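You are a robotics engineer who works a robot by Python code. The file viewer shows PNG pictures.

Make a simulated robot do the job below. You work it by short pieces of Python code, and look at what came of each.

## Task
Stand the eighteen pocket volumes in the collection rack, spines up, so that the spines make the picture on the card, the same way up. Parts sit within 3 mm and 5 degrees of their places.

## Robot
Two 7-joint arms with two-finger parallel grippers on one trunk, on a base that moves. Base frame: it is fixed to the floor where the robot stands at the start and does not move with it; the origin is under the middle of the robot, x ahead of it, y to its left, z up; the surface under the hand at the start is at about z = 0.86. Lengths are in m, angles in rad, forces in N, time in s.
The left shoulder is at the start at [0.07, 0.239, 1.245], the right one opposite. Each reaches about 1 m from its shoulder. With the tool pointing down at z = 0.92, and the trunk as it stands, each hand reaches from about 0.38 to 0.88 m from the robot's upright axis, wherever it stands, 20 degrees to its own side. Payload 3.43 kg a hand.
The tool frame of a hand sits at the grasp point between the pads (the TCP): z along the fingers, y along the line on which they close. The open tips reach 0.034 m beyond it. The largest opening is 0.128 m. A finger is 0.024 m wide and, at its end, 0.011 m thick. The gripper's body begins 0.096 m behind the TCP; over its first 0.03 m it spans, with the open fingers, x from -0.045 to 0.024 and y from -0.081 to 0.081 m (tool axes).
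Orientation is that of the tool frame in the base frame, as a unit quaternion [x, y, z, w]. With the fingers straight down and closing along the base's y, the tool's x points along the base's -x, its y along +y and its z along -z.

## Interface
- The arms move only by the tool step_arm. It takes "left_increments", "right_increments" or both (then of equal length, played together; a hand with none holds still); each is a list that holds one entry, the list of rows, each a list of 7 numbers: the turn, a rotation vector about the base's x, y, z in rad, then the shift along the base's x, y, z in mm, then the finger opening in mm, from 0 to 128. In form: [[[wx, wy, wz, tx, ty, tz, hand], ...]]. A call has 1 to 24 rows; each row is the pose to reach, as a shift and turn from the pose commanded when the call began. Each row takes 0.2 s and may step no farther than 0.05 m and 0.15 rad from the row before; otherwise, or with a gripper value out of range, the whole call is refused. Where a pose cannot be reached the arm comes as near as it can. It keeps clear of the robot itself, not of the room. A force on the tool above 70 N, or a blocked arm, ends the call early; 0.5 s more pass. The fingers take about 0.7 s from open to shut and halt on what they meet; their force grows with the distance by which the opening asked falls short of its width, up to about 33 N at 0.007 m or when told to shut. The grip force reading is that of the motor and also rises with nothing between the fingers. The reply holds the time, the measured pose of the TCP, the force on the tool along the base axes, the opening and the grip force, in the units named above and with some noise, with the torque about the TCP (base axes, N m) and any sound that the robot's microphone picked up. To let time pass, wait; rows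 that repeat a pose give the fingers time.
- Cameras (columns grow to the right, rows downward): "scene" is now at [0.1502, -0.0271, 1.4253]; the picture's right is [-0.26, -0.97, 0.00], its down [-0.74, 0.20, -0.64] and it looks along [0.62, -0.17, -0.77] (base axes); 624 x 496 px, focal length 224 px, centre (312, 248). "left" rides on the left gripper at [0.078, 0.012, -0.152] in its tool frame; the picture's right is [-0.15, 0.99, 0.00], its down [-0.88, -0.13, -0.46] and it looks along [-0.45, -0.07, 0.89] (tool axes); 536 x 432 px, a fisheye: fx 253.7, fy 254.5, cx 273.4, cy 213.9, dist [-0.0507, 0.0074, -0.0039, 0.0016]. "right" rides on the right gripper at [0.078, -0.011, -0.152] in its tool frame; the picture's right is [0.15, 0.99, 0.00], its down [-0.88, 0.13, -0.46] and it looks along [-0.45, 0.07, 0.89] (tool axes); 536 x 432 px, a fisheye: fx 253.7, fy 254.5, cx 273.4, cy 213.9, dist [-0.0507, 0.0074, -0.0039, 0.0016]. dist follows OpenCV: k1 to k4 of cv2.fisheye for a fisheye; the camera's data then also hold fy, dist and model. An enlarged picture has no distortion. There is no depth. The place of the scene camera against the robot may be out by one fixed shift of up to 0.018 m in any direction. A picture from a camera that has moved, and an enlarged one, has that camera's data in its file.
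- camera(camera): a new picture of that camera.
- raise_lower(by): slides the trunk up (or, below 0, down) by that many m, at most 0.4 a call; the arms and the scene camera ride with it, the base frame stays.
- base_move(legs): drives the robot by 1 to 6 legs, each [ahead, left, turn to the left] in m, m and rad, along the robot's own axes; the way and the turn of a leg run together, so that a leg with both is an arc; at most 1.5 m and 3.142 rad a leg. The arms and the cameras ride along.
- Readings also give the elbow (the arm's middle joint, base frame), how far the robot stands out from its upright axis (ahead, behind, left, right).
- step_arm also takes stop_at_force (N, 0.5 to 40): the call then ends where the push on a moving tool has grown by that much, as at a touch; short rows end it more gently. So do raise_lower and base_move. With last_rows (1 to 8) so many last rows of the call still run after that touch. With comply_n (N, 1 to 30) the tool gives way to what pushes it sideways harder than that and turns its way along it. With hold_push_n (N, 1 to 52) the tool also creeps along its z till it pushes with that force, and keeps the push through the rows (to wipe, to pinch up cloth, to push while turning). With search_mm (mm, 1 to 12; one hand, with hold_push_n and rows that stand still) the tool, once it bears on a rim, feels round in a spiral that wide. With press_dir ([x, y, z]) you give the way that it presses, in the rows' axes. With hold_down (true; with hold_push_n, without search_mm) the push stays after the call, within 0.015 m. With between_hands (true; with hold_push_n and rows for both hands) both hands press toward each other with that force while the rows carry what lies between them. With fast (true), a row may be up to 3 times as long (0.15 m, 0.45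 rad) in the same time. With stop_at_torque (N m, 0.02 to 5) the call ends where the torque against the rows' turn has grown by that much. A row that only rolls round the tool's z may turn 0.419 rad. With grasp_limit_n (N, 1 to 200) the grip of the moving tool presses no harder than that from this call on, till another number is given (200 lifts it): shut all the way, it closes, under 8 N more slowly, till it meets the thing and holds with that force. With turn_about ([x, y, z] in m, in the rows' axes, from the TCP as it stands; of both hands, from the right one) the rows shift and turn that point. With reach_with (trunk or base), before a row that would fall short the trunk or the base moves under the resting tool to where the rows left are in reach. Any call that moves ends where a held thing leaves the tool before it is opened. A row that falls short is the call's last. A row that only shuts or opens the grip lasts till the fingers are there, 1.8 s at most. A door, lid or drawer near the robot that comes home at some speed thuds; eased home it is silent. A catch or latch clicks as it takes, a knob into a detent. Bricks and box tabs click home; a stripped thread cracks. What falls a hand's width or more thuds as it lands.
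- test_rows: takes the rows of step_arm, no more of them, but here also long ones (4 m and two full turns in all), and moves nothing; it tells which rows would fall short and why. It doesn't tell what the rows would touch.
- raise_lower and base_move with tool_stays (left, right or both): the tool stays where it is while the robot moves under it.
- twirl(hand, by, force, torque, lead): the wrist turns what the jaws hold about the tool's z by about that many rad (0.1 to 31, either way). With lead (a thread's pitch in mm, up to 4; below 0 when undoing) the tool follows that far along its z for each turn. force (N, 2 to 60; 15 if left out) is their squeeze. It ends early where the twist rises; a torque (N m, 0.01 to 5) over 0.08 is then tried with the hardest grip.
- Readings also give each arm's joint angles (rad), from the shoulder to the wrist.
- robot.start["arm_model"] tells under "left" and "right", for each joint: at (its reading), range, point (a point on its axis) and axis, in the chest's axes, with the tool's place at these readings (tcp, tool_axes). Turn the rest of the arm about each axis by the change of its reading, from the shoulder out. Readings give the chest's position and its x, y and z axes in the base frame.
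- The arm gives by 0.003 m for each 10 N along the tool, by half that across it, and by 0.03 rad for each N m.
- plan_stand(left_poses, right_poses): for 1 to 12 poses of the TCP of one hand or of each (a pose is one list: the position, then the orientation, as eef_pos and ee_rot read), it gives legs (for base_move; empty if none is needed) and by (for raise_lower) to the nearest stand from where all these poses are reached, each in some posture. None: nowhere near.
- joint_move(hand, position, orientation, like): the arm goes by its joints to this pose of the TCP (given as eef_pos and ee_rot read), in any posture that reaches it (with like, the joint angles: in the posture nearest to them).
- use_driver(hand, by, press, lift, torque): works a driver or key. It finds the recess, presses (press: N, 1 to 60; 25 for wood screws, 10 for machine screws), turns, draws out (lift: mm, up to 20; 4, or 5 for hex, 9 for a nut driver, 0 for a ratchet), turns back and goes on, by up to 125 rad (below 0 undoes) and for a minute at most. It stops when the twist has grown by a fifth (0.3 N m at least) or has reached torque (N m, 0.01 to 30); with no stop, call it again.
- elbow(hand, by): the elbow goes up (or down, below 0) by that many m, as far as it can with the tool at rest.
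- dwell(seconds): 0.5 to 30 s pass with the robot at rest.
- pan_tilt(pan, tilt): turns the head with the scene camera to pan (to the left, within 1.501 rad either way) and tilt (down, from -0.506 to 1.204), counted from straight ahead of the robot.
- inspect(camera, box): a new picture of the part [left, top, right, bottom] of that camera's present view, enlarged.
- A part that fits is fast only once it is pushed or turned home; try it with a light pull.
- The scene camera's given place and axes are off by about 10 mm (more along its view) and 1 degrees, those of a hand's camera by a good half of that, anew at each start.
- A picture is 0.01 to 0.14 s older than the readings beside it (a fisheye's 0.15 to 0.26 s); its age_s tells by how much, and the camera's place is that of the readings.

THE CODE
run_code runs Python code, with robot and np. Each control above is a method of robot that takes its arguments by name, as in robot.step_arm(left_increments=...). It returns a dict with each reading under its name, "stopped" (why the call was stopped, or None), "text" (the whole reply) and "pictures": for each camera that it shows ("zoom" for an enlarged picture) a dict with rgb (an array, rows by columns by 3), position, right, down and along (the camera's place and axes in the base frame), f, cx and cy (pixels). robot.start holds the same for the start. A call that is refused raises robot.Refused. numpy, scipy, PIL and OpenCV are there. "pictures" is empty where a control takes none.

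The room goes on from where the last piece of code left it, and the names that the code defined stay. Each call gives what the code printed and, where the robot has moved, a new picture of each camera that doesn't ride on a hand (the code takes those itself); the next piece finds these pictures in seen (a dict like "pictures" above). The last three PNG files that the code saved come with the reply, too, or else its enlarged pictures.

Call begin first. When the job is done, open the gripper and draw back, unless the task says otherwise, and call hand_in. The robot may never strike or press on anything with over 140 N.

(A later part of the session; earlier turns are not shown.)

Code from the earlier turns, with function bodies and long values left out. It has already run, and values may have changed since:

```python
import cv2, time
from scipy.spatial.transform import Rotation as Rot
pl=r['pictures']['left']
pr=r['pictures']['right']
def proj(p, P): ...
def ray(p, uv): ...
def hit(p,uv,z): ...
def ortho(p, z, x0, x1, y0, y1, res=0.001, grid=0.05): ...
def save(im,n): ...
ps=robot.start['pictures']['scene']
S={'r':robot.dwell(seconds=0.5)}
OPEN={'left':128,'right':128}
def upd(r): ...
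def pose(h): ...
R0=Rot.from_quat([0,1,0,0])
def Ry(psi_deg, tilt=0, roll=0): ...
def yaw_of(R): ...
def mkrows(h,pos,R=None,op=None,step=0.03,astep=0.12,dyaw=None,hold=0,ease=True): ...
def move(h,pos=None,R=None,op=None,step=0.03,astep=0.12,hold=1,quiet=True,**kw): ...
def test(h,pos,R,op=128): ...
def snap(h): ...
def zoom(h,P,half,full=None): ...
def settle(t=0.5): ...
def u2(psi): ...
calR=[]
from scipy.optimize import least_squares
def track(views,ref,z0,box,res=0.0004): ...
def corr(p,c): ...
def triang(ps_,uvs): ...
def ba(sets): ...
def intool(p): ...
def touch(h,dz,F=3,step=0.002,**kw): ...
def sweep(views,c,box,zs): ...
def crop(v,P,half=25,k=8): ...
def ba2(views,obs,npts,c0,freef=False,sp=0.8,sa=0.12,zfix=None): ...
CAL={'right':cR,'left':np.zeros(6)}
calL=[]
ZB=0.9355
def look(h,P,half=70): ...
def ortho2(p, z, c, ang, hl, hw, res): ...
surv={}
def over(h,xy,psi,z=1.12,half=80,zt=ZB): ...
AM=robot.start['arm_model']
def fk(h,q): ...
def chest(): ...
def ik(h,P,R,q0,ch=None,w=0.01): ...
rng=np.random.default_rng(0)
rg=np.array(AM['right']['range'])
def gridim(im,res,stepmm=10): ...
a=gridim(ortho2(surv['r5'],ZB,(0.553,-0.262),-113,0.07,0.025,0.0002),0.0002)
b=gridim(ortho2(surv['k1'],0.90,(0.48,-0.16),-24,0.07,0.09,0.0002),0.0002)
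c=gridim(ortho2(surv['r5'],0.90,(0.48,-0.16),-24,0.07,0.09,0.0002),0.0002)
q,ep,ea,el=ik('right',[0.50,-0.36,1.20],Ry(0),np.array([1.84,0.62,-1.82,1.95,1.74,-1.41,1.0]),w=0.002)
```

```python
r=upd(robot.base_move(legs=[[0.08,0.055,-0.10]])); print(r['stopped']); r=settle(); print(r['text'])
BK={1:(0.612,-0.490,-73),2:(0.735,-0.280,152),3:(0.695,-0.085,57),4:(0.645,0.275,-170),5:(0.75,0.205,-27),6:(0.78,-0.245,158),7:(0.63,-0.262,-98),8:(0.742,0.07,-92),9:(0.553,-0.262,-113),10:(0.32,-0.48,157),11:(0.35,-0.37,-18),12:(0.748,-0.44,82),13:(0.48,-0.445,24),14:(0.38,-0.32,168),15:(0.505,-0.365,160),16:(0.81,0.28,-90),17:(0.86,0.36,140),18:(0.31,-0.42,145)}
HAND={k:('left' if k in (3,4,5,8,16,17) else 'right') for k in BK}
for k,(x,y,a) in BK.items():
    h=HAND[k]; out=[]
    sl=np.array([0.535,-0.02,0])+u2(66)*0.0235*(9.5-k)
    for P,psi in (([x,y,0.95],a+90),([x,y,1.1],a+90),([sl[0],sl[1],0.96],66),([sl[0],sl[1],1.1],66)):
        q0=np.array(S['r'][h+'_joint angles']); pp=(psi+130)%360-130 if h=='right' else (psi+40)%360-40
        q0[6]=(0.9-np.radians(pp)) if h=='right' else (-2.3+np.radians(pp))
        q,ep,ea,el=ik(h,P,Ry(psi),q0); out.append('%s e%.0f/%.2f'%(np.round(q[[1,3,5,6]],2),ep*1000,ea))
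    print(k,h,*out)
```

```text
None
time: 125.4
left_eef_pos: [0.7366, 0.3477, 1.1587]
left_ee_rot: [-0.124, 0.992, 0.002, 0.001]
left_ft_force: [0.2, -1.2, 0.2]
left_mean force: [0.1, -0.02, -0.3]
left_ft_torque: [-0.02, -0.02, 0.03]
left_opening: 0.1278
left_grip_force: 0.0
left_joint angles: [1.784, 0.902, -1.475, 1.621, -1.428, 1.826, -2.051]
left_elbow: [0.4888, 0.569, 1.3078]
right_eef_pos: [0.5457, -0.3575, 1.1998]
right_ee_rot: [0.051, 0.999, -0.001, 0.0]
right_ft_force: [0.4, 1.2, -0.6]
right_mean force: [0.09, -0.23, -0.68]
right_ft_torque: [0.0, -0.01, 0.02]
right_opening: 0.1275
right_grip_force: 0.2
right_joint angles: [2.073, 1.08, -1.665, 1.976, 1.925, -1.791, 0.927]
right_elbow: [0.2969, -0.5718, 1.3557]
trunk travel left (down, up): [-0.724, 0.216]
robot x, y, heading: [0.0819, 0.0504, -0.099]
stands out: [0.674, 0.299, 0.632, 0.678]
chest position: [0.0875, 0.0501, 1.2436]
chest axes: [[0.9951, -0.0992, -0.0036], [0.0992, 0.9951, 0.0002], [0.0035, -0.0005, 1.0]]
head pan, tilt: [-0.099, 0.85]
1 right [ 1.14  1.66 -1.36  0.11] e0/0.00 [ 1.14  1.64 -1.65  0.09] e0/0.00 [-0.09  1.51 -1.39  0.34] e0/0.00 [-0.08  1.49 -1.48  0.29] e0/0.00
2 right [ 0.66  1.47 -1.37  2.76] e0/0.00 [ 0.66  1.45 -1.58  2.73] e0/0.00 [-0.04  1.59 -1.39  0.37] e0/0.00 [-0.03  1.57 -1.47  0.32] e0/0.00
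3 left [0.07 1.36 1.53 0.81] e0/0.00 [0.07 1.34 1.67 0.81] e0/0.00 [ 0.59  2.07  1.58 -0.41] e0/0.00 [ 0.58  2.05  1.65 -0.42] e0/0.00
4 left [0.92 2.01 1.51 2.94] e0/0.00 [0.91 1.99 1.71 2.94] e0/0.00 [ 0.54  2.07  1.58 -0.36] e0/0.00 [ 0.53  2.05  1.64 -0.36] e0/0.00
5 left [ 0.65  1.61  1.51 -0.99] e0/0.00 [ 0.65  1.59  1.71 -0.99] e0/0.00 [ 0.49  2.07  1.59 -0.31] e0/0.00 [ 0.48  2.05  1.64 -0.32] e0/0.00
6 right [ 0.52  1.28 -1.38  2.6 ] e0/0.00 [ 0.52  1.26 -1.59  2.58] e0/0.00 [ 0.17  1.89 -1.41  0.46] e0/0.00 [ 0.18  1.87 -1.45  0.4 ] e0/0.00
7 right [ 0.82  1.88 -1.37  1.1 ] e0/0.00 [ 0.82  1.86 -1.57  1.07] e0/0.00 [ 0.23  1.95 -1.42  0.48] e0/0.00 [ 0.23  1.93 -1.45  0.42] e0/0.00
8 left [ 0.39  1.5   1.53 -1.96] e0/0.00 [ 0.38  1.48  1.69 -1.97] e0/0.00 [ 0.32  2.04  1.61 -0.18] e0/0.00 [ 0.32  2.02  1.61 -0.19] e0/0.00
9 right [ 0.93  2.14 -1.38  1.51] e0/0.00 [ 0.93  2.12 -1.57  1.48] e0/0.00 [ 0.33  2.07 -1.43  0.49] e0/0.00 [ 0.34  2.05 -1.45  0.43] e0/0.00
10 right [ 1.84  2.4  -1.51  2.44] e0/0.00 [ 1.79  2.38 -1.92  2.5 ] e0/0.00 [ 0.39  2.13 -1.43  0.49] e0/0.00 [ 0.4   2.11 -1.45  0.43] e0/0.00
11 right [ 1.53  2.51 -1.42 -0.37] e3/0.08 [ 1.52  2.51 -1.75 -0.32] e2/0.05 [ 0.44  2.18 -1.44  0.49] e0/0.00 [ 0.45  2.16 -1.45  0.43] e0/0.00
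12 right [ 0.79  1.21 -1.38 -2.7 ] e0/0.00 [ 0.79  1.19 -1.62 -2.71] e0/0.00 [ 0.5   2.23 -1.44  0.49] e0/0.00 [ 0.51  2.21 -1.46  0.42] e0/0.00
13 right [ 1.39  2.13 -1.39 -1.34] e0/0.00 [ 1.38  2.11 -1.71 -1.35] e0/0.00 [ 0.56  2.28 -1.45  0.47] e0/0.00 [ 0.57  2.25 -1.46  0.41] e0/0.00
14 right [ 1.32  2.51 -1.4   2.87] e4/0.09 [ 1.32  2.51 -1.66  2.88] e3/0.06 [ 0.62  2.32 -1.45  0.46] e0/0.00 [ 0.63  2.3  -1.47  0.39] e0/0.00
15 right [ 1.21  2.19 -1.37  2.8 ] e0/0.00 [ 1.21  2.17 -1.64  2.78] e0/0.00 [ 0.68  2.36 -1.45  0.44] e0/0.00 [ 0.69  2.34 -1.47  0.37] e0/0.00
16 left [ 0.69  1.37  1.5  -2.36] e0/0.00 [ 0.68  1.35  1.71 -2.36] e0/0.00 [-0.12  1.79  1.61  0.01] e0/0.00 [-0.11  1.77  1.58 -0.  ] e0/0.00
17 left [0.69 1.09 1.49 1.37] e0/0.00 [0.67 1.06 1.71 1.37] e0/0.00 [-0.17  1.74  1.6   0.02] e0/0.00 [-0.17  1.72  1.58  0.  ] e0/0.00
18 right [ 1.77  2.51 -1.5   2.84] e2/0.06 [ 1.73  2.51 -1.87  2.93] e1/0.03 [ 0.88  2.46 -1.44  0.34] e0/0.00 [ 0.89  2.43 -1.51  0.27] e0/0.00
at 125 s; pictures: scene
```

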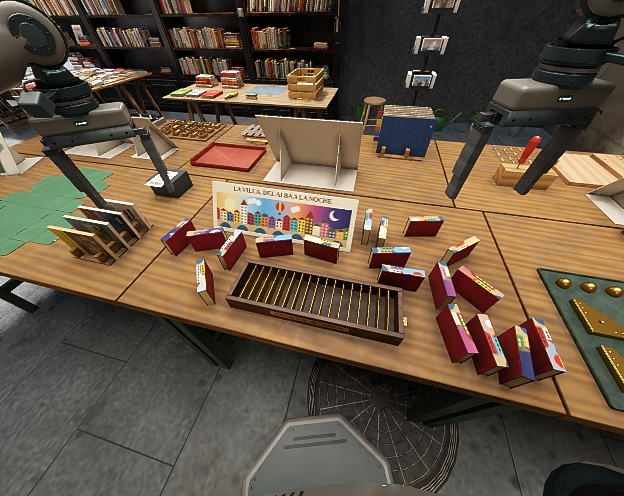

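```python
move('left',[0.62,0.45,1.16],Ry(60))
RC=np.array([0.535,-0.02,0]); RA=-24.0
def rk(n,l,z): return np.array([RC[0],RC[1],z])+n*u2(RA)+l*u2(RA+90)
rv=[]
for l,n,z,tl in [(-0.12,0,1.10,-0.15),(-0.03,0,1.08,-0.08),(0.06,0,1.08,0.0),(0.15,0,1.08,0.09),(0.22,0,1.08,0.15),(0.08,-0.07,1.10,0.10),(0.0,0.06,1.10,-0.02)]:
    P=rk(n,l,z); t=test('right',P,Ry(66))['text']
    if 'every row' not in t: print(l,t); continue
    move('right',P,Ry(66)); settle(); rv.append(look('right',rk(0,tl,0.9),90)); print(S['r']['right_joint angles'])
save(np.vstack([ortho2(v,0.905,RC,RA,0.08,0.24,0.0004) for v in rv[:4]]),'a.png')
save(np.vstack([ortho2(v,0.905,RC,RA,0.08,0.24,0.0004) for v in rv[4:]]),'b.png')
```

```text
[1.848, 0.672, -1.583, 2.34, 1.834, -1.531, 0.412]
[1.799, 0.443, -1.618, 2.175, 1.766, -1.492, 0.469]
move err 3.3 mm 0.12 deg [-1.  -2.3 -2.2]
[1.792, 0.244, -1.623, 1.962, 1.768, -1.487, 0.454]
[1.772, 0.042, -1.611, 1.696, 1.763, -1.511, 0.394]
[1.773, -0.117, -1.614, 1.454, 1.777, -1.524, 0.311]
[1.829, 0.124, -1.567, 2.018, 1.813, -1.491, 0.635]
[1.801, 0.417, -1.59, 1.96, 1.791, -1.555, 0.288]
at 145 s; pictures: scene, a.png, b.png
```

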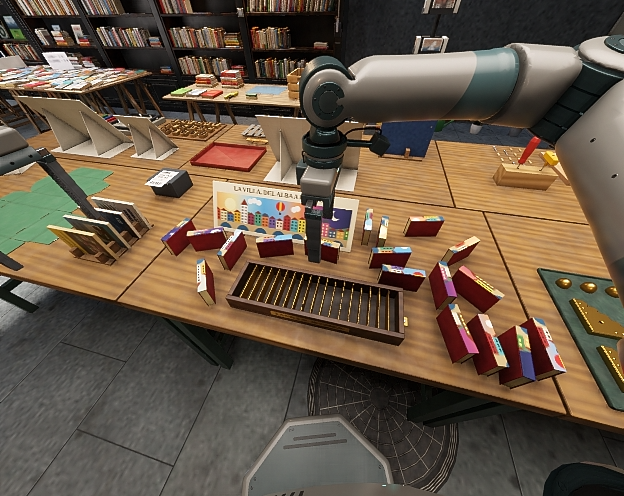

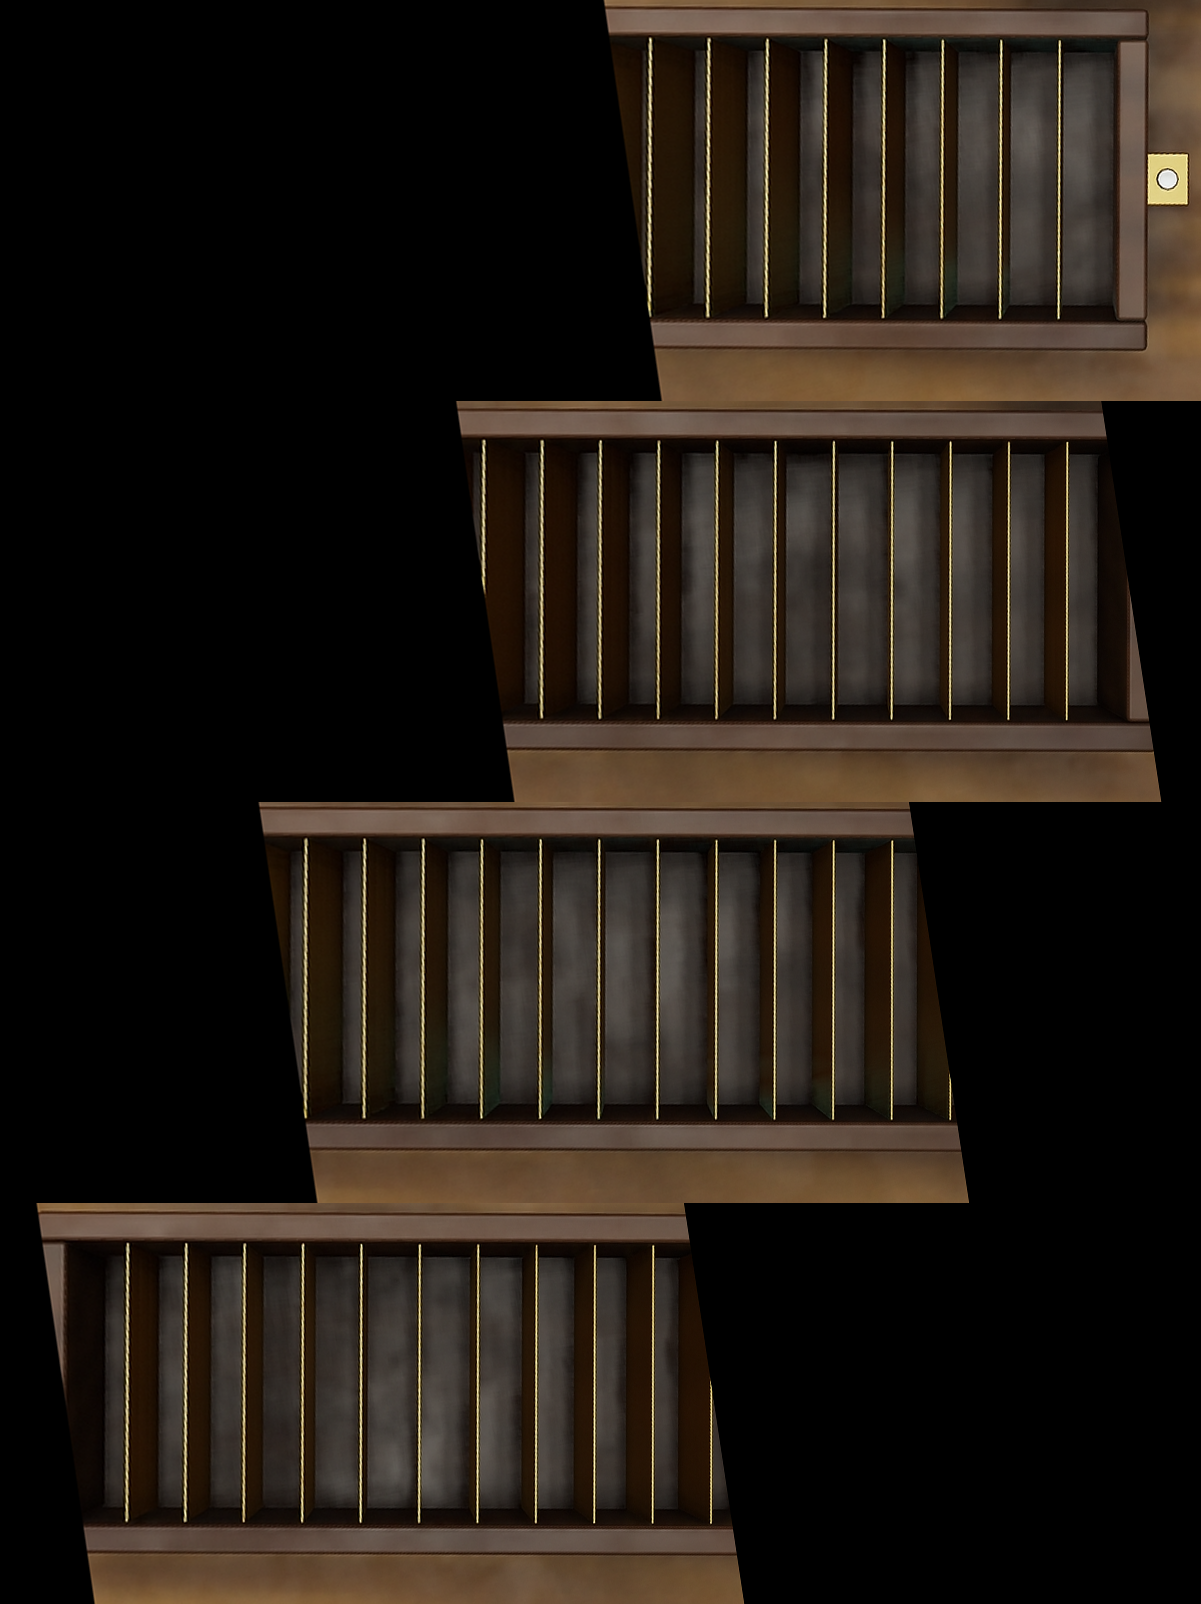

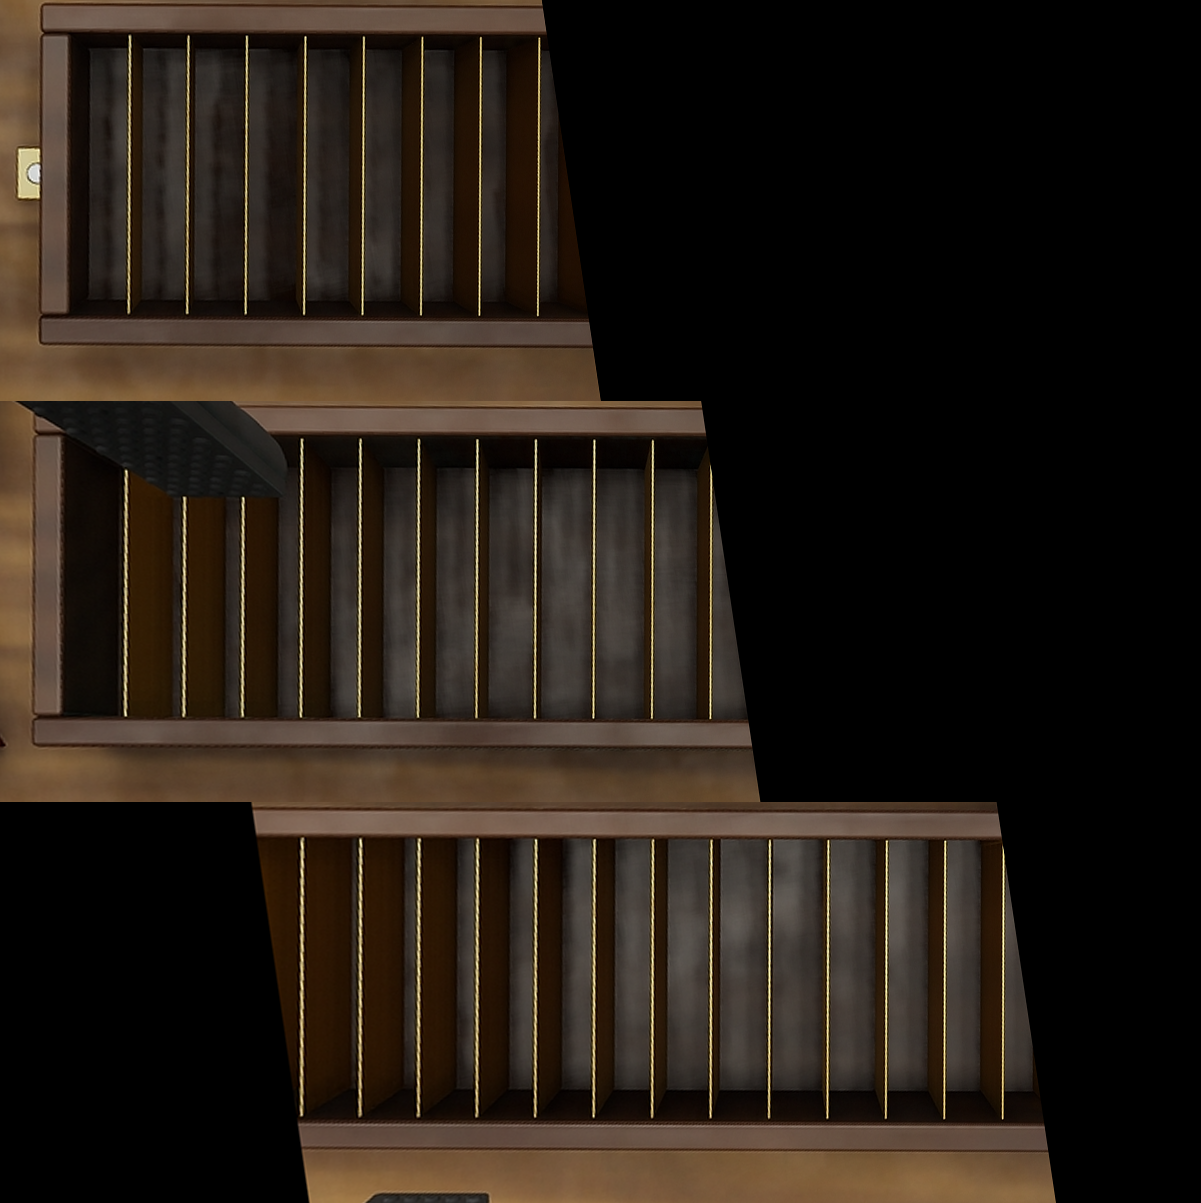

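```python
from scipy.ndimage import map_coordinates
from scipy.optimize import minimize
BL,BW,BH=0.1088,0.0203,0.0752
def fitbook(p,x,y,ang,z=None,rng=0.012,arng=8,show=True):
    z=ZB if z is None else z
    res=0.00025; hl,hw=0.075,0.035
    im=ortho2(p,z,(x,y),ang,hl,hw,res); f=cv2.GaussianBlur(np.sqrt(im.astype(np.float32))*16,(0,0),1.5)
    gx=np.linalg.norm(cv2.Sobel(f,cv2.CV_32F,1,0,ksize=3),axis=2)/8; gy=np.linalg.norm(cv2.Sobel(f,cv2.CV_32F,0,1,ksize=3),axis=2)/8
    gx=np.sqrt(gx+1); gy=np.sqrt(gy+1)
    fi=im.astype(np.float32); dark=((fi[...,1]<28)&(fi[...,2]<34)).astype(np.float32)
    ta=np.linspace(-0.48,0.48,60); tb=np.linspace(-0.4,0.4,12)
    A1=np.concatenate([ta,ta])*BL; B1=np.concatenate([ta*0+.5,ta*0-.5])*BW
    A2=np.concatenate([tb*0+.5,tb*0-.5])*BL; B2=np.concatenate([tb,tb])*BW
    A3,B3=[v.ravel() for v in np.meshgrid(np.linspace(-.48,.48,14)*BL,np.linspace(-.44,.44,5)*BW)]
    def rc(a,b,q):
        t=np.radians(q[...,2:3]); return [(hl-(q[...,0:1]/1000+a*np.cos(t)-b*np.sin(t)))/res,(hw-(q[...,1:2]/1000+a*np.sin(t)+b*np.cos(t)))/res]
    def sc(q):
        q=np.asarray(q,float)
        return map_coordinates(gx,rc(A1,B1,q),order=1).mean(-1)+0.6*map_coordinates(gy,rc(A2,B2,q),order=1).mean(-1)-3*map_coordinates(dark,rc(A3,B3,q),order=1).mean(-1)
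    m=rng*1000; Q=np.stack(np.meshgrid(np.arange(-m,m+.1,0.75),np.arange(-m,m+.1,0.6),np.arange(-arng,arng+.1,0.8),indexing='ij'),-1).reshape(-1,3)
    s=sc(Q); best=None
    for i in np.argsort(-s)[:5]:
        o=minimize(lambda q:-sc(q[None])[0],Q[i],method='Nelder-Mead',options=dict(xatol=0.01,fatol=1e-4,initial_simplex=Q[i]+np.vstack([np.zeros(3),np.eye(3)*0.4])))
        if best is None or o.fun<best.fun: best=o
    q=best.x; c=np.array([x,y,0])+q[0]/1000*u2(ang)+q[1]/1000*u2(ang+90)
    r_,c_=rc(np.array([.5,.5,-.5,-.5])*BL,np.array([.5,-.5,-.5,.5])*BW,q[None])
    vis=im.copy()
    for a,b in zip(r_[0],c_[0]): cv2.drawMarker(vis,(int(round(b)),int(round(a))),(0,255,0),cv2.MARKER_CROSS,11,1)
    return (c[0],c[1],ang+q[2]),-best.fun,vis
ims=[]
for k,v in [(1,surv['r3']),(12,surv['r3']),(7,surv['r5']),(9,surv['r5']),(10,surv['r1']),(18,surv['r1']),(11,surv['r1']),(14,surv['r1']),(13,surv['r2']),(15,surv['r2']),(4,corr(calL[0],CAL['left'])),(5,corr(calL[9],CAL['left']))]:
    b,s,vis=fitbook(v,*BK[k],rng=0.015,arng=10); print(k,np.round(b,4),round(s,2)); BK[k]=b; cv2.putText(vis,str(k),(5,25),0,0.9,(255,255,255),2); ims.append(vis)
save(np.vstack([np.hstack(ims[:6]),np.hstack(ims[6:])]),'a.png')
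```

```text
1 [  0.609   -0.4811 -73.6319] 8.47
12 [ 0.7369 -0.4332 79.6341] 7.91
7 [  0.6268  -0.2642 -99.6731] 8.26
9 [   0.552    -0.2643 -112.5281] 8.35
10 [  0.3227  -0.4748 154.9964] 8.27
18 [  0.3168  -0.4144 144.8367] 7.58
11 [  0.3513  -0.3681 -18.1611] 8.92
14 [  0.3858  -0.3224 167.9384] 7.76
13 [ 0.4825 -0.4397 22.4511] 7.72
15 [  0.5092  -0.3637 160.6565] 7.71
4 [   0.6433    0.2697 -169.4602] 8.25
5 [  0.7511   0.2018 -27.5989] 7.52
at 145 s; pictures: a.png
```

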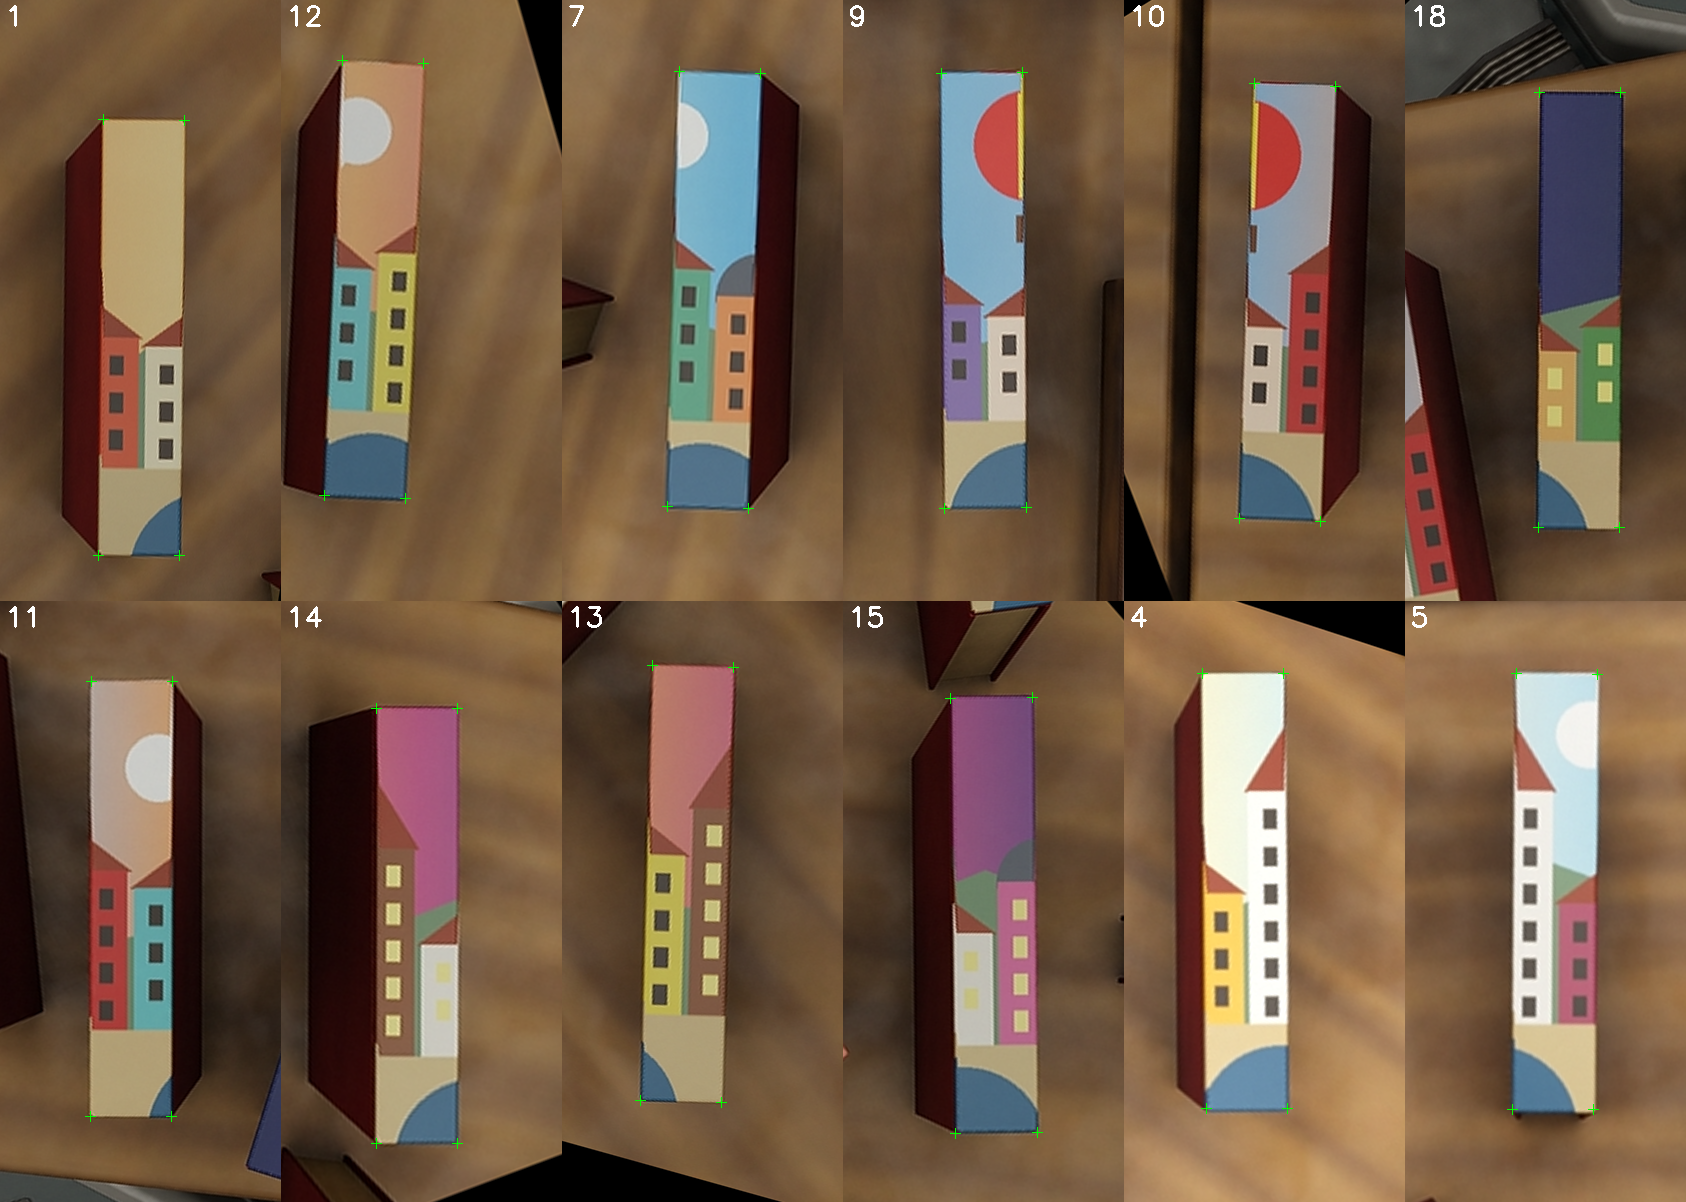

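```python
def wrap(a): return (a+180)%360-180
PSI={'right':66.0,'left':60.0}
def goto(h,P,psi,op=None,step=0.03,hold=1,check=True):
    # psi is unwrapped; long turns are split
    p0,_=pose(h); P=np.array(P,float); a0=PSI[h]; n=max(1,int(np.ceil(abs(psi-a0)/120)))
    for i in range(n):
        t=(i+1)/n; Pi=p0+(P-p0)*t; Ri=Ry(a0+(psi-a0)*t)
        if check:
            tx=test(h,Pi,Ri,OPEN[h] if op is None else op)['text']
            if 'every row' not in tx: raise RuntimeError(tx)
        r=move(h,Pi,Ri,op=op,step=step,hold=hold); PSI[h]=a0+(psi-a0)*t
        if r['stopped']: raise RuntimeError(r['stopped'])
    return r
def nudge(h,d,dyaw=0,level=False,op=None,hold=2,**kw):
    d=np.array(d,float); R=pose(h)[1]
    rv=np.array([0,0,np.radians(dyaw)])
    if level: rv=(Ry(yaw_of(R)+dyaw)*R.inv()).as_rotvec()
    op=OPEN[h] if op is None else op; OPEN[h]=op
    n=max(1,int(np.ceil(np.linalg.norm(d)/0.015)),int(np.ceil(np.linalg.norm(rv)/0.06)))
    rows=[[float(v) for v in list(rv*(i+1)/n)+list(d*1000*(i+1)/n)+[op]] for i in range(n)]; rows+=[rows[-1]]*hold
    PSI[h]+=dyaw
    return upd(robot.step_arm(**{h+'_increments':[rows]},**kw))
XOFF=0.002; DEPTH=0.025
def graspxy(b,shift=0): return np.array([b[0],b[1],0])-XOFF*u2(b[2]+90)+shift*u2(b[2])
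def unwrap_psi(h,a): return (a+135)%360-135 if h=='right' else (a+40)%360-40
def align(k,z,rng=0.006,arng=3,half=95,shift=0,tol=0.0005,n=3):
    h=HAND[k]
    for it in range(n):
        settle(); v=look(h,[BK[k][0],BK[k][1],ZB],half); b,s,vis=fitbook(v,*BK[k],rng=rng,arng=arng); BK[k]=b
        p,R=pose(h); d=graspxy(b,shift)-p; d[2]=z-p[2]; da=wrap(b[2]+90-yaw_of(R))
        print(' align',k,np.round(b,4),'s %.1f'%s,'d',np.round(d*1000,1),'da %.2f'%da)
        if s<6.0: raise RuntimeError('weak fit')
        if np.hypot(*d[:2])<tol and abs(da)<0.3 and abs(d[2])<0.002: break
        nudge(h,d,da,level=True); rng=0.004; arng=2.4
    return v,vis
k=1; h='right'
P=graspxy(BK[k]); P[2]=1.10
goto(h,P,unwrap_psi(h,BK[k][2]+90)); P[2]=0.99; goto(h,P,PSI[h])
v,vis=align(k,0.99,0.01,5)
save(v['rgb'],'a.png'); save(vis,'b.png')
```

```text
align 1 [  0.6064  -0.4825 -73.6314] s 7.4 d [-2.2 -2.3  0.1] da -0.18
 align 1 [  0.6057  -0.4831 -73.6705] s 7.4 d [-0.8 -0.5  0.1] da 0.34
 align 1 [  0.6063  -0.4828 -73.7013] s 7.7 d [0.9 0.3 0.3] da -0.25
at 154 s; pictures: scene, a.png, b.png
```

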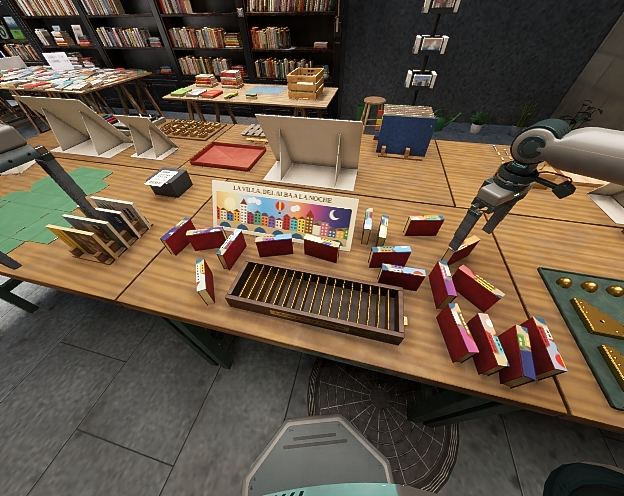

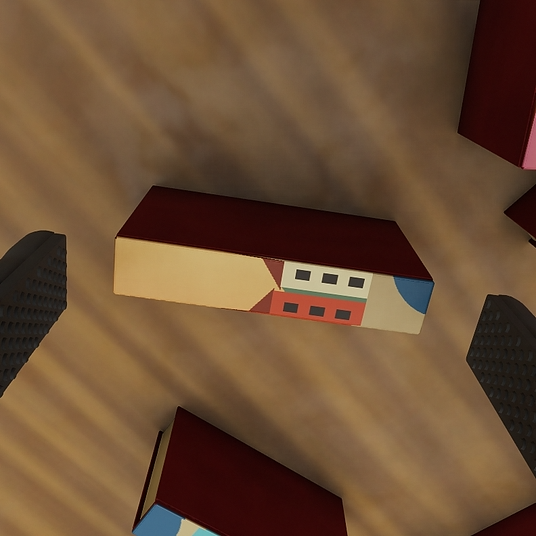

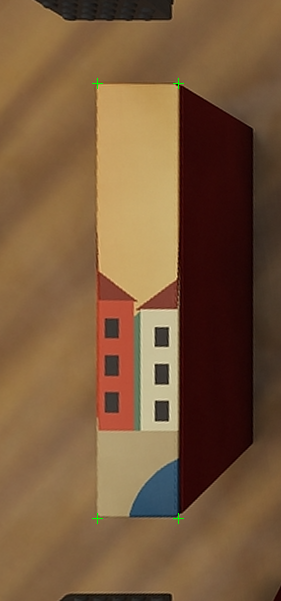

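```python
def endtext(r):
    return [l for l in r['text'].split('\n') if not any(l.startswith(s) for s in ('time','left_','right_','trunk','robot x','stands','chest','head','left joints','right joints'))]
def down(h,z,F=4,step=0.004,**kw):
    p,R=pose(h); dz=z-p[2]; n=min(23,max(1,int(np.ceil(abs(dz)/step))))
    rows=[[0,0,0,0,0,float(dz*1000*(i+1)/n),OPEN[h]] for i in range(n)]; rows.append(rows[-1])
    r=upd(robot.step_arm(**{h+'_increments':[rows]},stop_at_force=F,**kw)); return r
ZG=ZB-DEPTH+0.034
r=down(h,ZG); print(endtext(r),r['right_eef_pos'],r['right_ft_force'])
v,vis=align(k,ZG,0.004,2.4,half=115,n=2)
save(v['rgb'],'a.png')
```

```text
[] [0.6034, -0.484, 0.9422] [0.5, 0.4, 0.1]
 align 1 [  0.6054  -0.4829 -73.7008] s 7.1 d [0.1 0.2 2.8] da 0.31
 align 1 [  0.6054  -0.4834 -73.7009] s 7.3 d [-0.2  0.3 -2.6] da -0.38
at 159 s; pictures: scene, a.png
```

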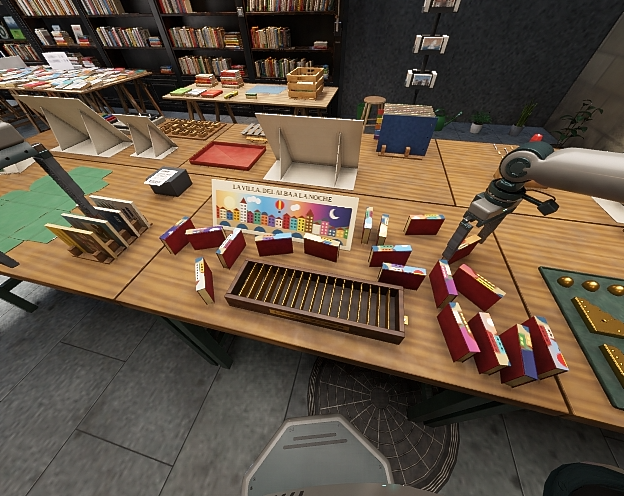

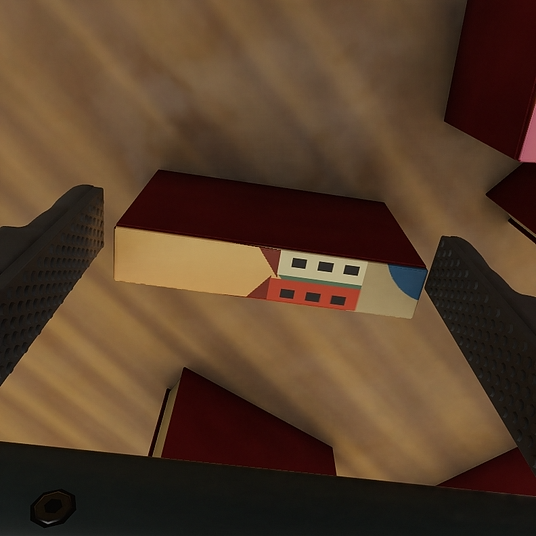

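```python
def st(h,lab=''):
    p,R=pose(h); v=look(h,[BK[k][0],BK[k][1],ZB],115); b,s,vis=fitbook(v,*BK[k],rng=0.003,arng=1.6)
    print(lab,np.round(p*1000,1),'yaw %.2f'%yaw_of(R),'tilt',np.round(np.degrees(R.apply([0,0,1])[:2]),2),'book',np.round(np.array(b)*[1000,1000,1],2),S['r']['chest position'][2],S['r'][h+'_joint angles'])
st(h,'start'); settle(1.0); st(h,'wait')
for d in ([0,0,0],[1,0,0],[1,0,0],[1,0,0],[-1,0,0],[-1,0,0],[-1,0,0],[0,0,2],[0,0,2],[0,0,-2],[0,0,-2],[0,0,0]):
    nudge(h,np.array(d)/1000); a=pose(h)[0]; settle(); st(h,str(d)+str(np.round((pose(h)[0]-a)*1000,1)))
```

```text
start [ 603.7 -483.1  945.6] yaw 15.98 tilt [0.32 0.16] book [ 606.49 -483.13  -73.7 ] 1.2362 [1.648, 1.175, -1.82, 1.719, 1.573, -1.379, 0.161]
wait [ 603.6 -483.2  945.4] yaw 15.98 tilt [0.32 0.16] book [ 606.74 -483.11  -73.7 ] 1.2362 [1.648, 1.175, -1.82, 1.719, 1.573, -1.379, 0.161]
[0, 0, 0][ 0.   0.  -0.1] [ 603.7 -483.2  945.4] yaw 15.98 tilt [0.32 0.16] book [ 606.92 -483.    -73.7 ] 1.2362 [1.648, 1.175, -1.82, 1.719, 1.573, -1.379, 0.161]
[1, 0, 0][ 0.1  0.  -0.1] [ 605.3 -483.   944.1] yaw 15.98 tilt [0.32 0.16] book [ 604.96 -483.26  -73.7 ] 1.2362 [1.646, 1.171, -1.82, 1.712, 1.574, -1.381, 0.157]
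[1, 0, 0][ 0.   0.1 -0.1] [ 606.1 -482.7  945.4] yaw 15.98 tilt [0.32 0.16] book [ 604.79 -482.32  -73.83] 1.2362 [1.646, 1.169, -1.819, 1.709, 1.574, -1.381, 0.157]
[1, 0, 0][0.  0.1 0. ] [ 608.1 -484.1  944. ] yaw 15.98 tilt [0.32 0.16] book [ 605.14 -483.    -73.7 ] 1.2362 [1.646, 1.168, -1.819, 1.705, 1.576, -1.381, 0.155]
[-1, 0, 0][-0.1 -0.1  0. ] [ 604.7 -482.9  944. ] yaw 15.98 tilt [0.32 0.16] book [ 606.58 -483.62  -73.7 ] 1.2362 [1.646, 1.171, -1.819, 1.712, 1.574, -1.381, 0.159]
[-1, 0, 0][ 0.  -0.1  0. ] [ 604.5 -483.6  945.2] yaw 15.98 tilt [0.32 0.16] book [ 606.42 -482.89  -73.7 ] 1.2362 [1.646, 1.173, -1.819, 1.716, 1.573, -1.381, 0.161]
[-1, 0, 0][ 0.  -0.1  0. ] [ 604.  -482.   944.4] yaw 15.98 tilt [0.32 0.16] book [ 605.78 -481.77  -73.7 ] 1.2362 [1.646, 1.175, -1.819, 1.719, 1.573, -1.381, 0.162]
[0, 0, 2][0.1 0.  0. ] [ 603.8 -483.1  945.5] yaw 15.98 tilt [0.32 0.16] book [ 606.45 -482.1   -73.7 ] 1.2362 [1.648, 1.176, -1.815, 1.719, 1.574, -1.386, 0.162]
[0, 0, 2][ 0.1 -0.1  0. ] [ 603.1 -481.9  947.9] yaw 15.98 tilt [0.32 0.16] book [ 605.19 -484.03  -73.7 ] 1.2362 [1.651, 1.176, -1.813, 1.721, 1.576, -1.389, 0.162]
[0, 0, -2][-0.1  0.1  0. ] [ 603.7 -482.8  946.9] yaw 15.98 tilt [0.32 0.16] book [ 606.06 -482.73  -73.7 ] 1.2362 [1.648, 1.176, -1.815, 1.719, 1.574, -1.386, 0.162]
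[0, 0, -2][-0.1  0.1 -0.1] [ 604.4 -482.2  942.9] yaw 15.98 tilt [0.32 0.16] book [ 605.67 -483.11  -73.73] 1.2362 [1.644, 1.175, -1.815, 1.719, 1.571, -1.382, 0.162]
[0, 0, 0][0. 0. 0.] [ 604.4 -482.2  942.9] yaw 15.98 tilt [0.32 0.16] book [ 605.66 -483.16  -73.7 ] 1.2362 [1.644, 1.175, -1.815, 1.719, 1.573, -1.382, 0.162]
at 175 s; pictures: scene, 347_zoom.png, 351_zoom.png, 355_zoom.png
```

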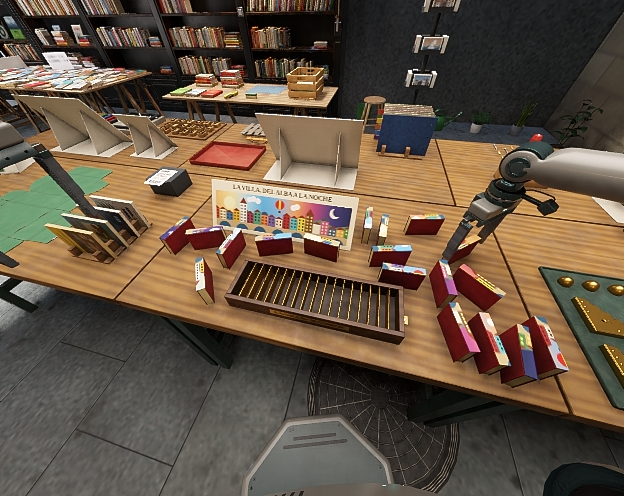

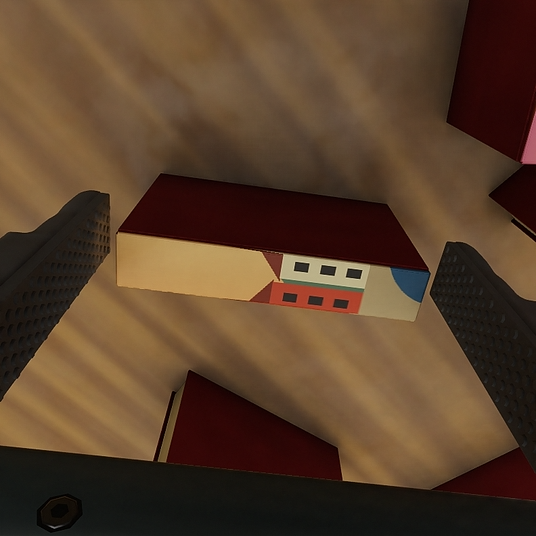

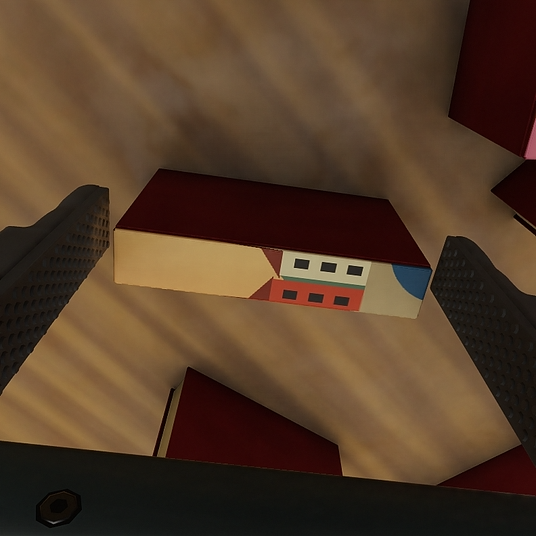

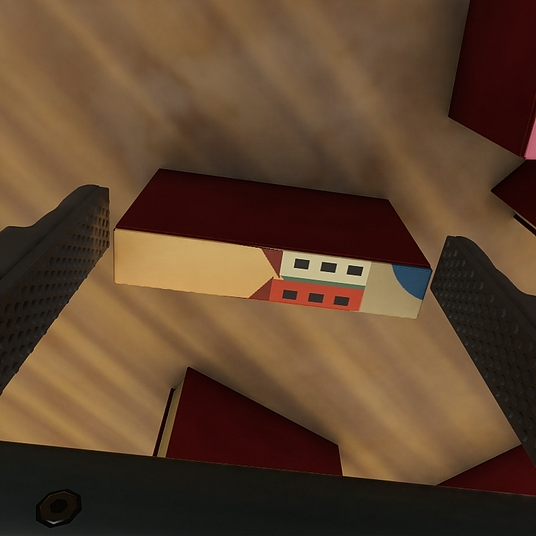

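```python
def fitbook2(p,x,y,ang,z=None,rng=0.006,arng=3):
    z=ZB if z is None else z
    b,s,vis=fitbook(p,x,y,ang,z,rng,arng)
    res=0.0002; hl,hw=0.062,0.016
    im=ortho2(p,z,b[:2],b[2],hl,hw,res); f=cv2.GaussianBlur(np.sqrt(im.astype(np.float32))*16,(0,0),1.2)
    H,W=im.shape[:2]; cy,cx=(H-1)/2,(W-1)/2
    def edge(prof,c,w=7):
        g=np.linalg.norm(np.gradient(prof,axis=0),axis=1); i0=int(round(c)); seg=g[i0-w:i0+w+1]; i=np.argmax(seg); lo,hi=max(0,i-3),min(len(seg),i+4)
        ww=np.maximum(seg[lo:hi]-0.4*seg[i],0); return i0-w+(ww*np.arange(lo,hi)).sum()/ww.sum()
    cols=np.arange(int(cx-40),int(cx+41),8)
    e0=np.median([edge(f[:,c-3:c+4].mean(1),cy-BL/2/res) for c in cols]); e1=np.median([edge(f[:,c-3:c+4].mean(1),cy+BL/2/res) for c in cols])
    L=(e1-e0)*res; c=np.array([b[0],b[1],z])+u2(b[2])*(cy-(e0+e1)/2)*res
    sc=BL/L
    if abs(sc-1)>0.025: sc=1
    c=p['position']+(c-p['position'])*sc
    return (c[0],c[1],b[2]),c[2],s,vis
def align(k,z,rng=0.006,arng=3,half=95,shift=0,tol=0.0006,n=3):
    h=HAND[k]
    for it in range(n):
        settle(); v=look(h,[BK[k][0],BK[k][1],ZB],half); b,zb,s,vis=fitbook2(v,*BK[k],rng=rng,arng=arng); BK[k]=b
        p,R=pose(h); d=graspxy(b,shift)-p; d[2]=z+(zb-ZB)-p[2]; da=wrap(b[2]+90-yaw_of(R))
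        print(' align',k,np.round(b,4),'zb %.4f s %.1f'%(zb,s),'d',np.round(d*1000,1),'da %.2f'%da)
        if s<6.0: raise RuntimeError('weak fit')
        if np.hypot(*d[:2])<tol and abs(da)<0.25 and abs(d[2])<0.0015: break
        nudge(h,d,da if abs(da)>0.2 else 0); rng=0.004; arng=2.4
    return v,vis
v,vis=align(k,ZG,0.004,2.4,half=115,n=3)
r=nudge(h,[0,0,0],op=112,hold=1); r=nudge(h,[0,0,0],op=90,hold=3,grasp_limit_n=25); r=settle()
print(r[h+'_opening'],r[h+'_grip_force'],r[h+'_mean force'],r[h+'_ft_torque'])
v1=look(h,[BK[k][0],BK[k][1],ZB],115)
r=nudge(h,[0,0,0.02]); r=settle(); print(endtext(r),r[h+'_opening'],r[h+'_grip_force'],r[h+'_mean force'],r[h+'_ft_torque'])
v2=look(h,[BK[k][0],BK[k][1],ZB+0.02],115)
save(np.hstack([v1['rgb'],v2['rgb']]),'a.png')
```

```text
align 1 [  0.6056  -0.4832 -73.7008] zb 0.9356 s 7.4 d [-0.7 -1.6  1.7] da 0.31
 align 1 [  0.6066  -0.4836 -73.6988] zb 0.9338 s 7.0 d [ 1.6  0.6 -3.3] da -0.14
 align 1 [  0.6075  -0.4832 -73.6989] zb 0.9347 s 7.2 d [0.8 0.3 1.1] da -0.14
0.1096 23.2 [0.05, -0.06, -0.22] [-0.03, 0.0, 0.0]
[] 0.1096 22.9 [-0.3, -0.06, -1.34] [0.01, -0.01, 0.02]
at 183 s; pictures: scene, a.png
```

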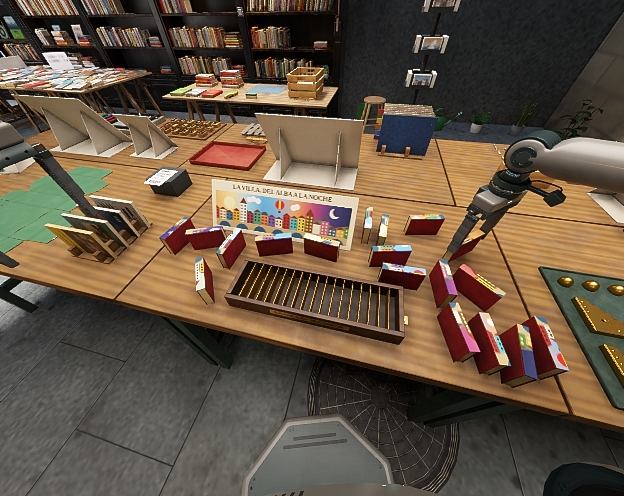

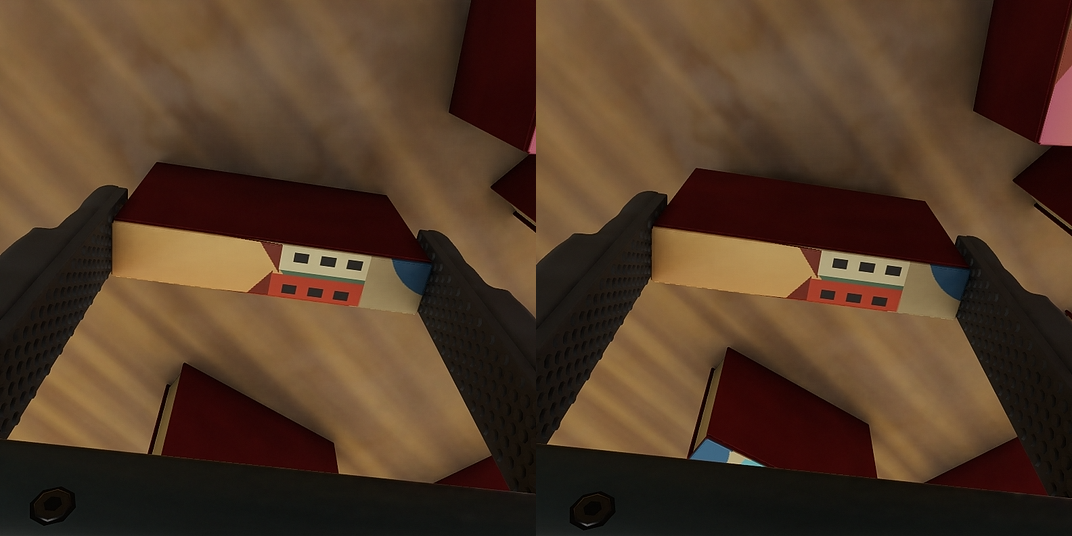

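```python
MOUNT={}
for hh,vs in (('right',[corr(v,CAL['right']) for v in calR]+rv+[v for v in surv.values() if v is not None]),('left',[corr(v,CAL['left']) for v in calL])):
    T_=[intool(v) for v in vs]; Pp=np.array([t['position'] for t in T_]); Rs=Rot.from_matrix([np.stack([t['right'],t['down'],t['along']],1) for t in T_]); Rm=Rs.mean()
    print(hh,len(vs),np.round(Pp.mean(0)*1000,2),np.round(Pp.std(0)*1000,2),np.round(np.degrees((Rs*Rm.inv()).as_rotvec()).std(0),3))
    MOUNT[hh]=(Pp.mean(0),Rm)
def place(z,h,t,R):
    q=dict(z); q['position']=t+R.apply(MOUNT[h][0]); M=(R*MOUNT[h][1]).as_matrix(); q['right'],q['down'],q['along']=M.T; q['tool']=(t,R); return q
BOX={}
def lookbox(h,box):
    z=robot.inspect(camera=h,box=[int(b) for b in box])['pictures']['zoom']; return place(z,h,*pose(h))
FULL={'left':pl,'right':pr}
def look(h,P,half=70):
    f=place(FULL[h],h,*pose(h)); u,v=proj(f,P); u=np.clip(u,half,536-half); v=np.clip(v,half,432-half)
    return lookbox(h,[u-half,v-half,u+half,v+half])
for vv in (v1,v2):
    t,R=vv['tool']; q=place(vv,h,t,R); zz=t[2]-0.009
    b,zb,s,vis=fitbook2(q,t[0]+0.002,t[1],yaw_of(R)-90,zz); print(np.round(R.inv().apply(np.array([b[0],b[1],zb])-t)*1000,2),wrap(b[2]+90-yaw_of(R)),s)
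```

```text
right 26 [  74.71  -12.45 -141.53] [1.22 1.07 0.68] [0.073 0.089 0.079]
left 11 [  76.49    9.98 -158.99] [1.   0.96 0.89] [0.076 0.09  0.07 ]
[-1.06  0.16 10.03] -0.3093860364560044 7.377225875854492
[-1.13  0.13 10.1 ] -0.33076703586056055 7.314342498779297
at 183 s; pictures: none, as the robot has not moved
```

```python
def toolcam(v,h):  # camera in a frame in which the tool is at the origin, straight down, yaw 0
    return place(v,h,np.zeros(3),R0)
def subedge(g,c,w):
    i0=int(round(c)); seg=g[i0-w:i0+w+1]; i=np.argmax(seg); lo,hi=max(0,i-3),min(len(seg),i+4)
    ww=np.maximum(seg[lo:hi]-0.4*seg[i],0); return i0-w+(ww*np.arange(lo,hi)).sum()/ww.sum()
def inhand(h,v=None,bottom=True):
    v=lookbox(h,[158,100,388,330]) if v is None else v
    q=toolcam(v,h)
    b,zb,s,vis=fitbook2(q,0.002,0,-90,-0.009,rng=0.005,arng=3)
    out=dict(top=np.array([b[0],b[1],zb]),ang=b[2],s=s,vis=vis,v=v)
    if bottom:
        res=0.0002; c=np.array([b[0],b[1],0])-BW/2*u2(b[2]+90)
        im=ortho2(q,zb-BH,c,b[2],0.062,0.008,res); f=cv2.GaussianBlur(np.sqrt(im.astype(np.float32))*16,(0,0),1.2); H,W=im.shape[:2]; cy,cx=(H-1)/2,(W-1)/2
        rows=np.arange(int(cy-230),int(cy+231),20); g=f[...,1]
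        e=np.array([subedge(np.maximum(np.gradient(g[r-8:r+9].mean(0)),0)+1e-6,cx,25) for r in rows])
        A=np.polyfit((cy-rows)*res,(cx-e)*res,1); out['bl']=A[1]; out['bang']=np.degrees(A[0]); out['bres']=np.std(np.polyval(A,(cy-rows)*res)-(cx-e)*res); out['bim']=im
    return out
ih=inhand(h,v2); print(np.round(ih['top']*1000,2),ih['ang'],ih['s'],ih['bl']*1000,ih['bang'],ih['bres']*1000)
RC=rk(0.009,0.002,0); RA=-24.2; PITCH=0.02335; ZD=0.9055
def slotl(k): return (9.5-k)*PITCH
p,_=pose(h); goto(h,[p[0],p[1],1.09],PSI[h])
goto(h,rk(0,slotl(k)-0.001,1.09),RA+90)
goto(h,rk(0,slotl(k)-0.001,1.015),RA+90,step=0.02); settle()
v=lookbox(h,[168,40,378,250]); save(v['rgb'],'a.png')
save(np.hstack([gridim(ortho2(v,ZD,rk(0,slotl(k)-0.05,0),RA,0.07,0.075,0.0002),0.0002),np.pad(ih['bim'],((40,40),(0,0),(0,0)))]),'b.png')
```

```text
[  1.12   0.08 -10.14] -90.17901342952094 7.354691028594971 0.026885014056923544 0.06987718593464501 0.018774636417692298
at 191 s; pictures: scene, a.png, b.png
```

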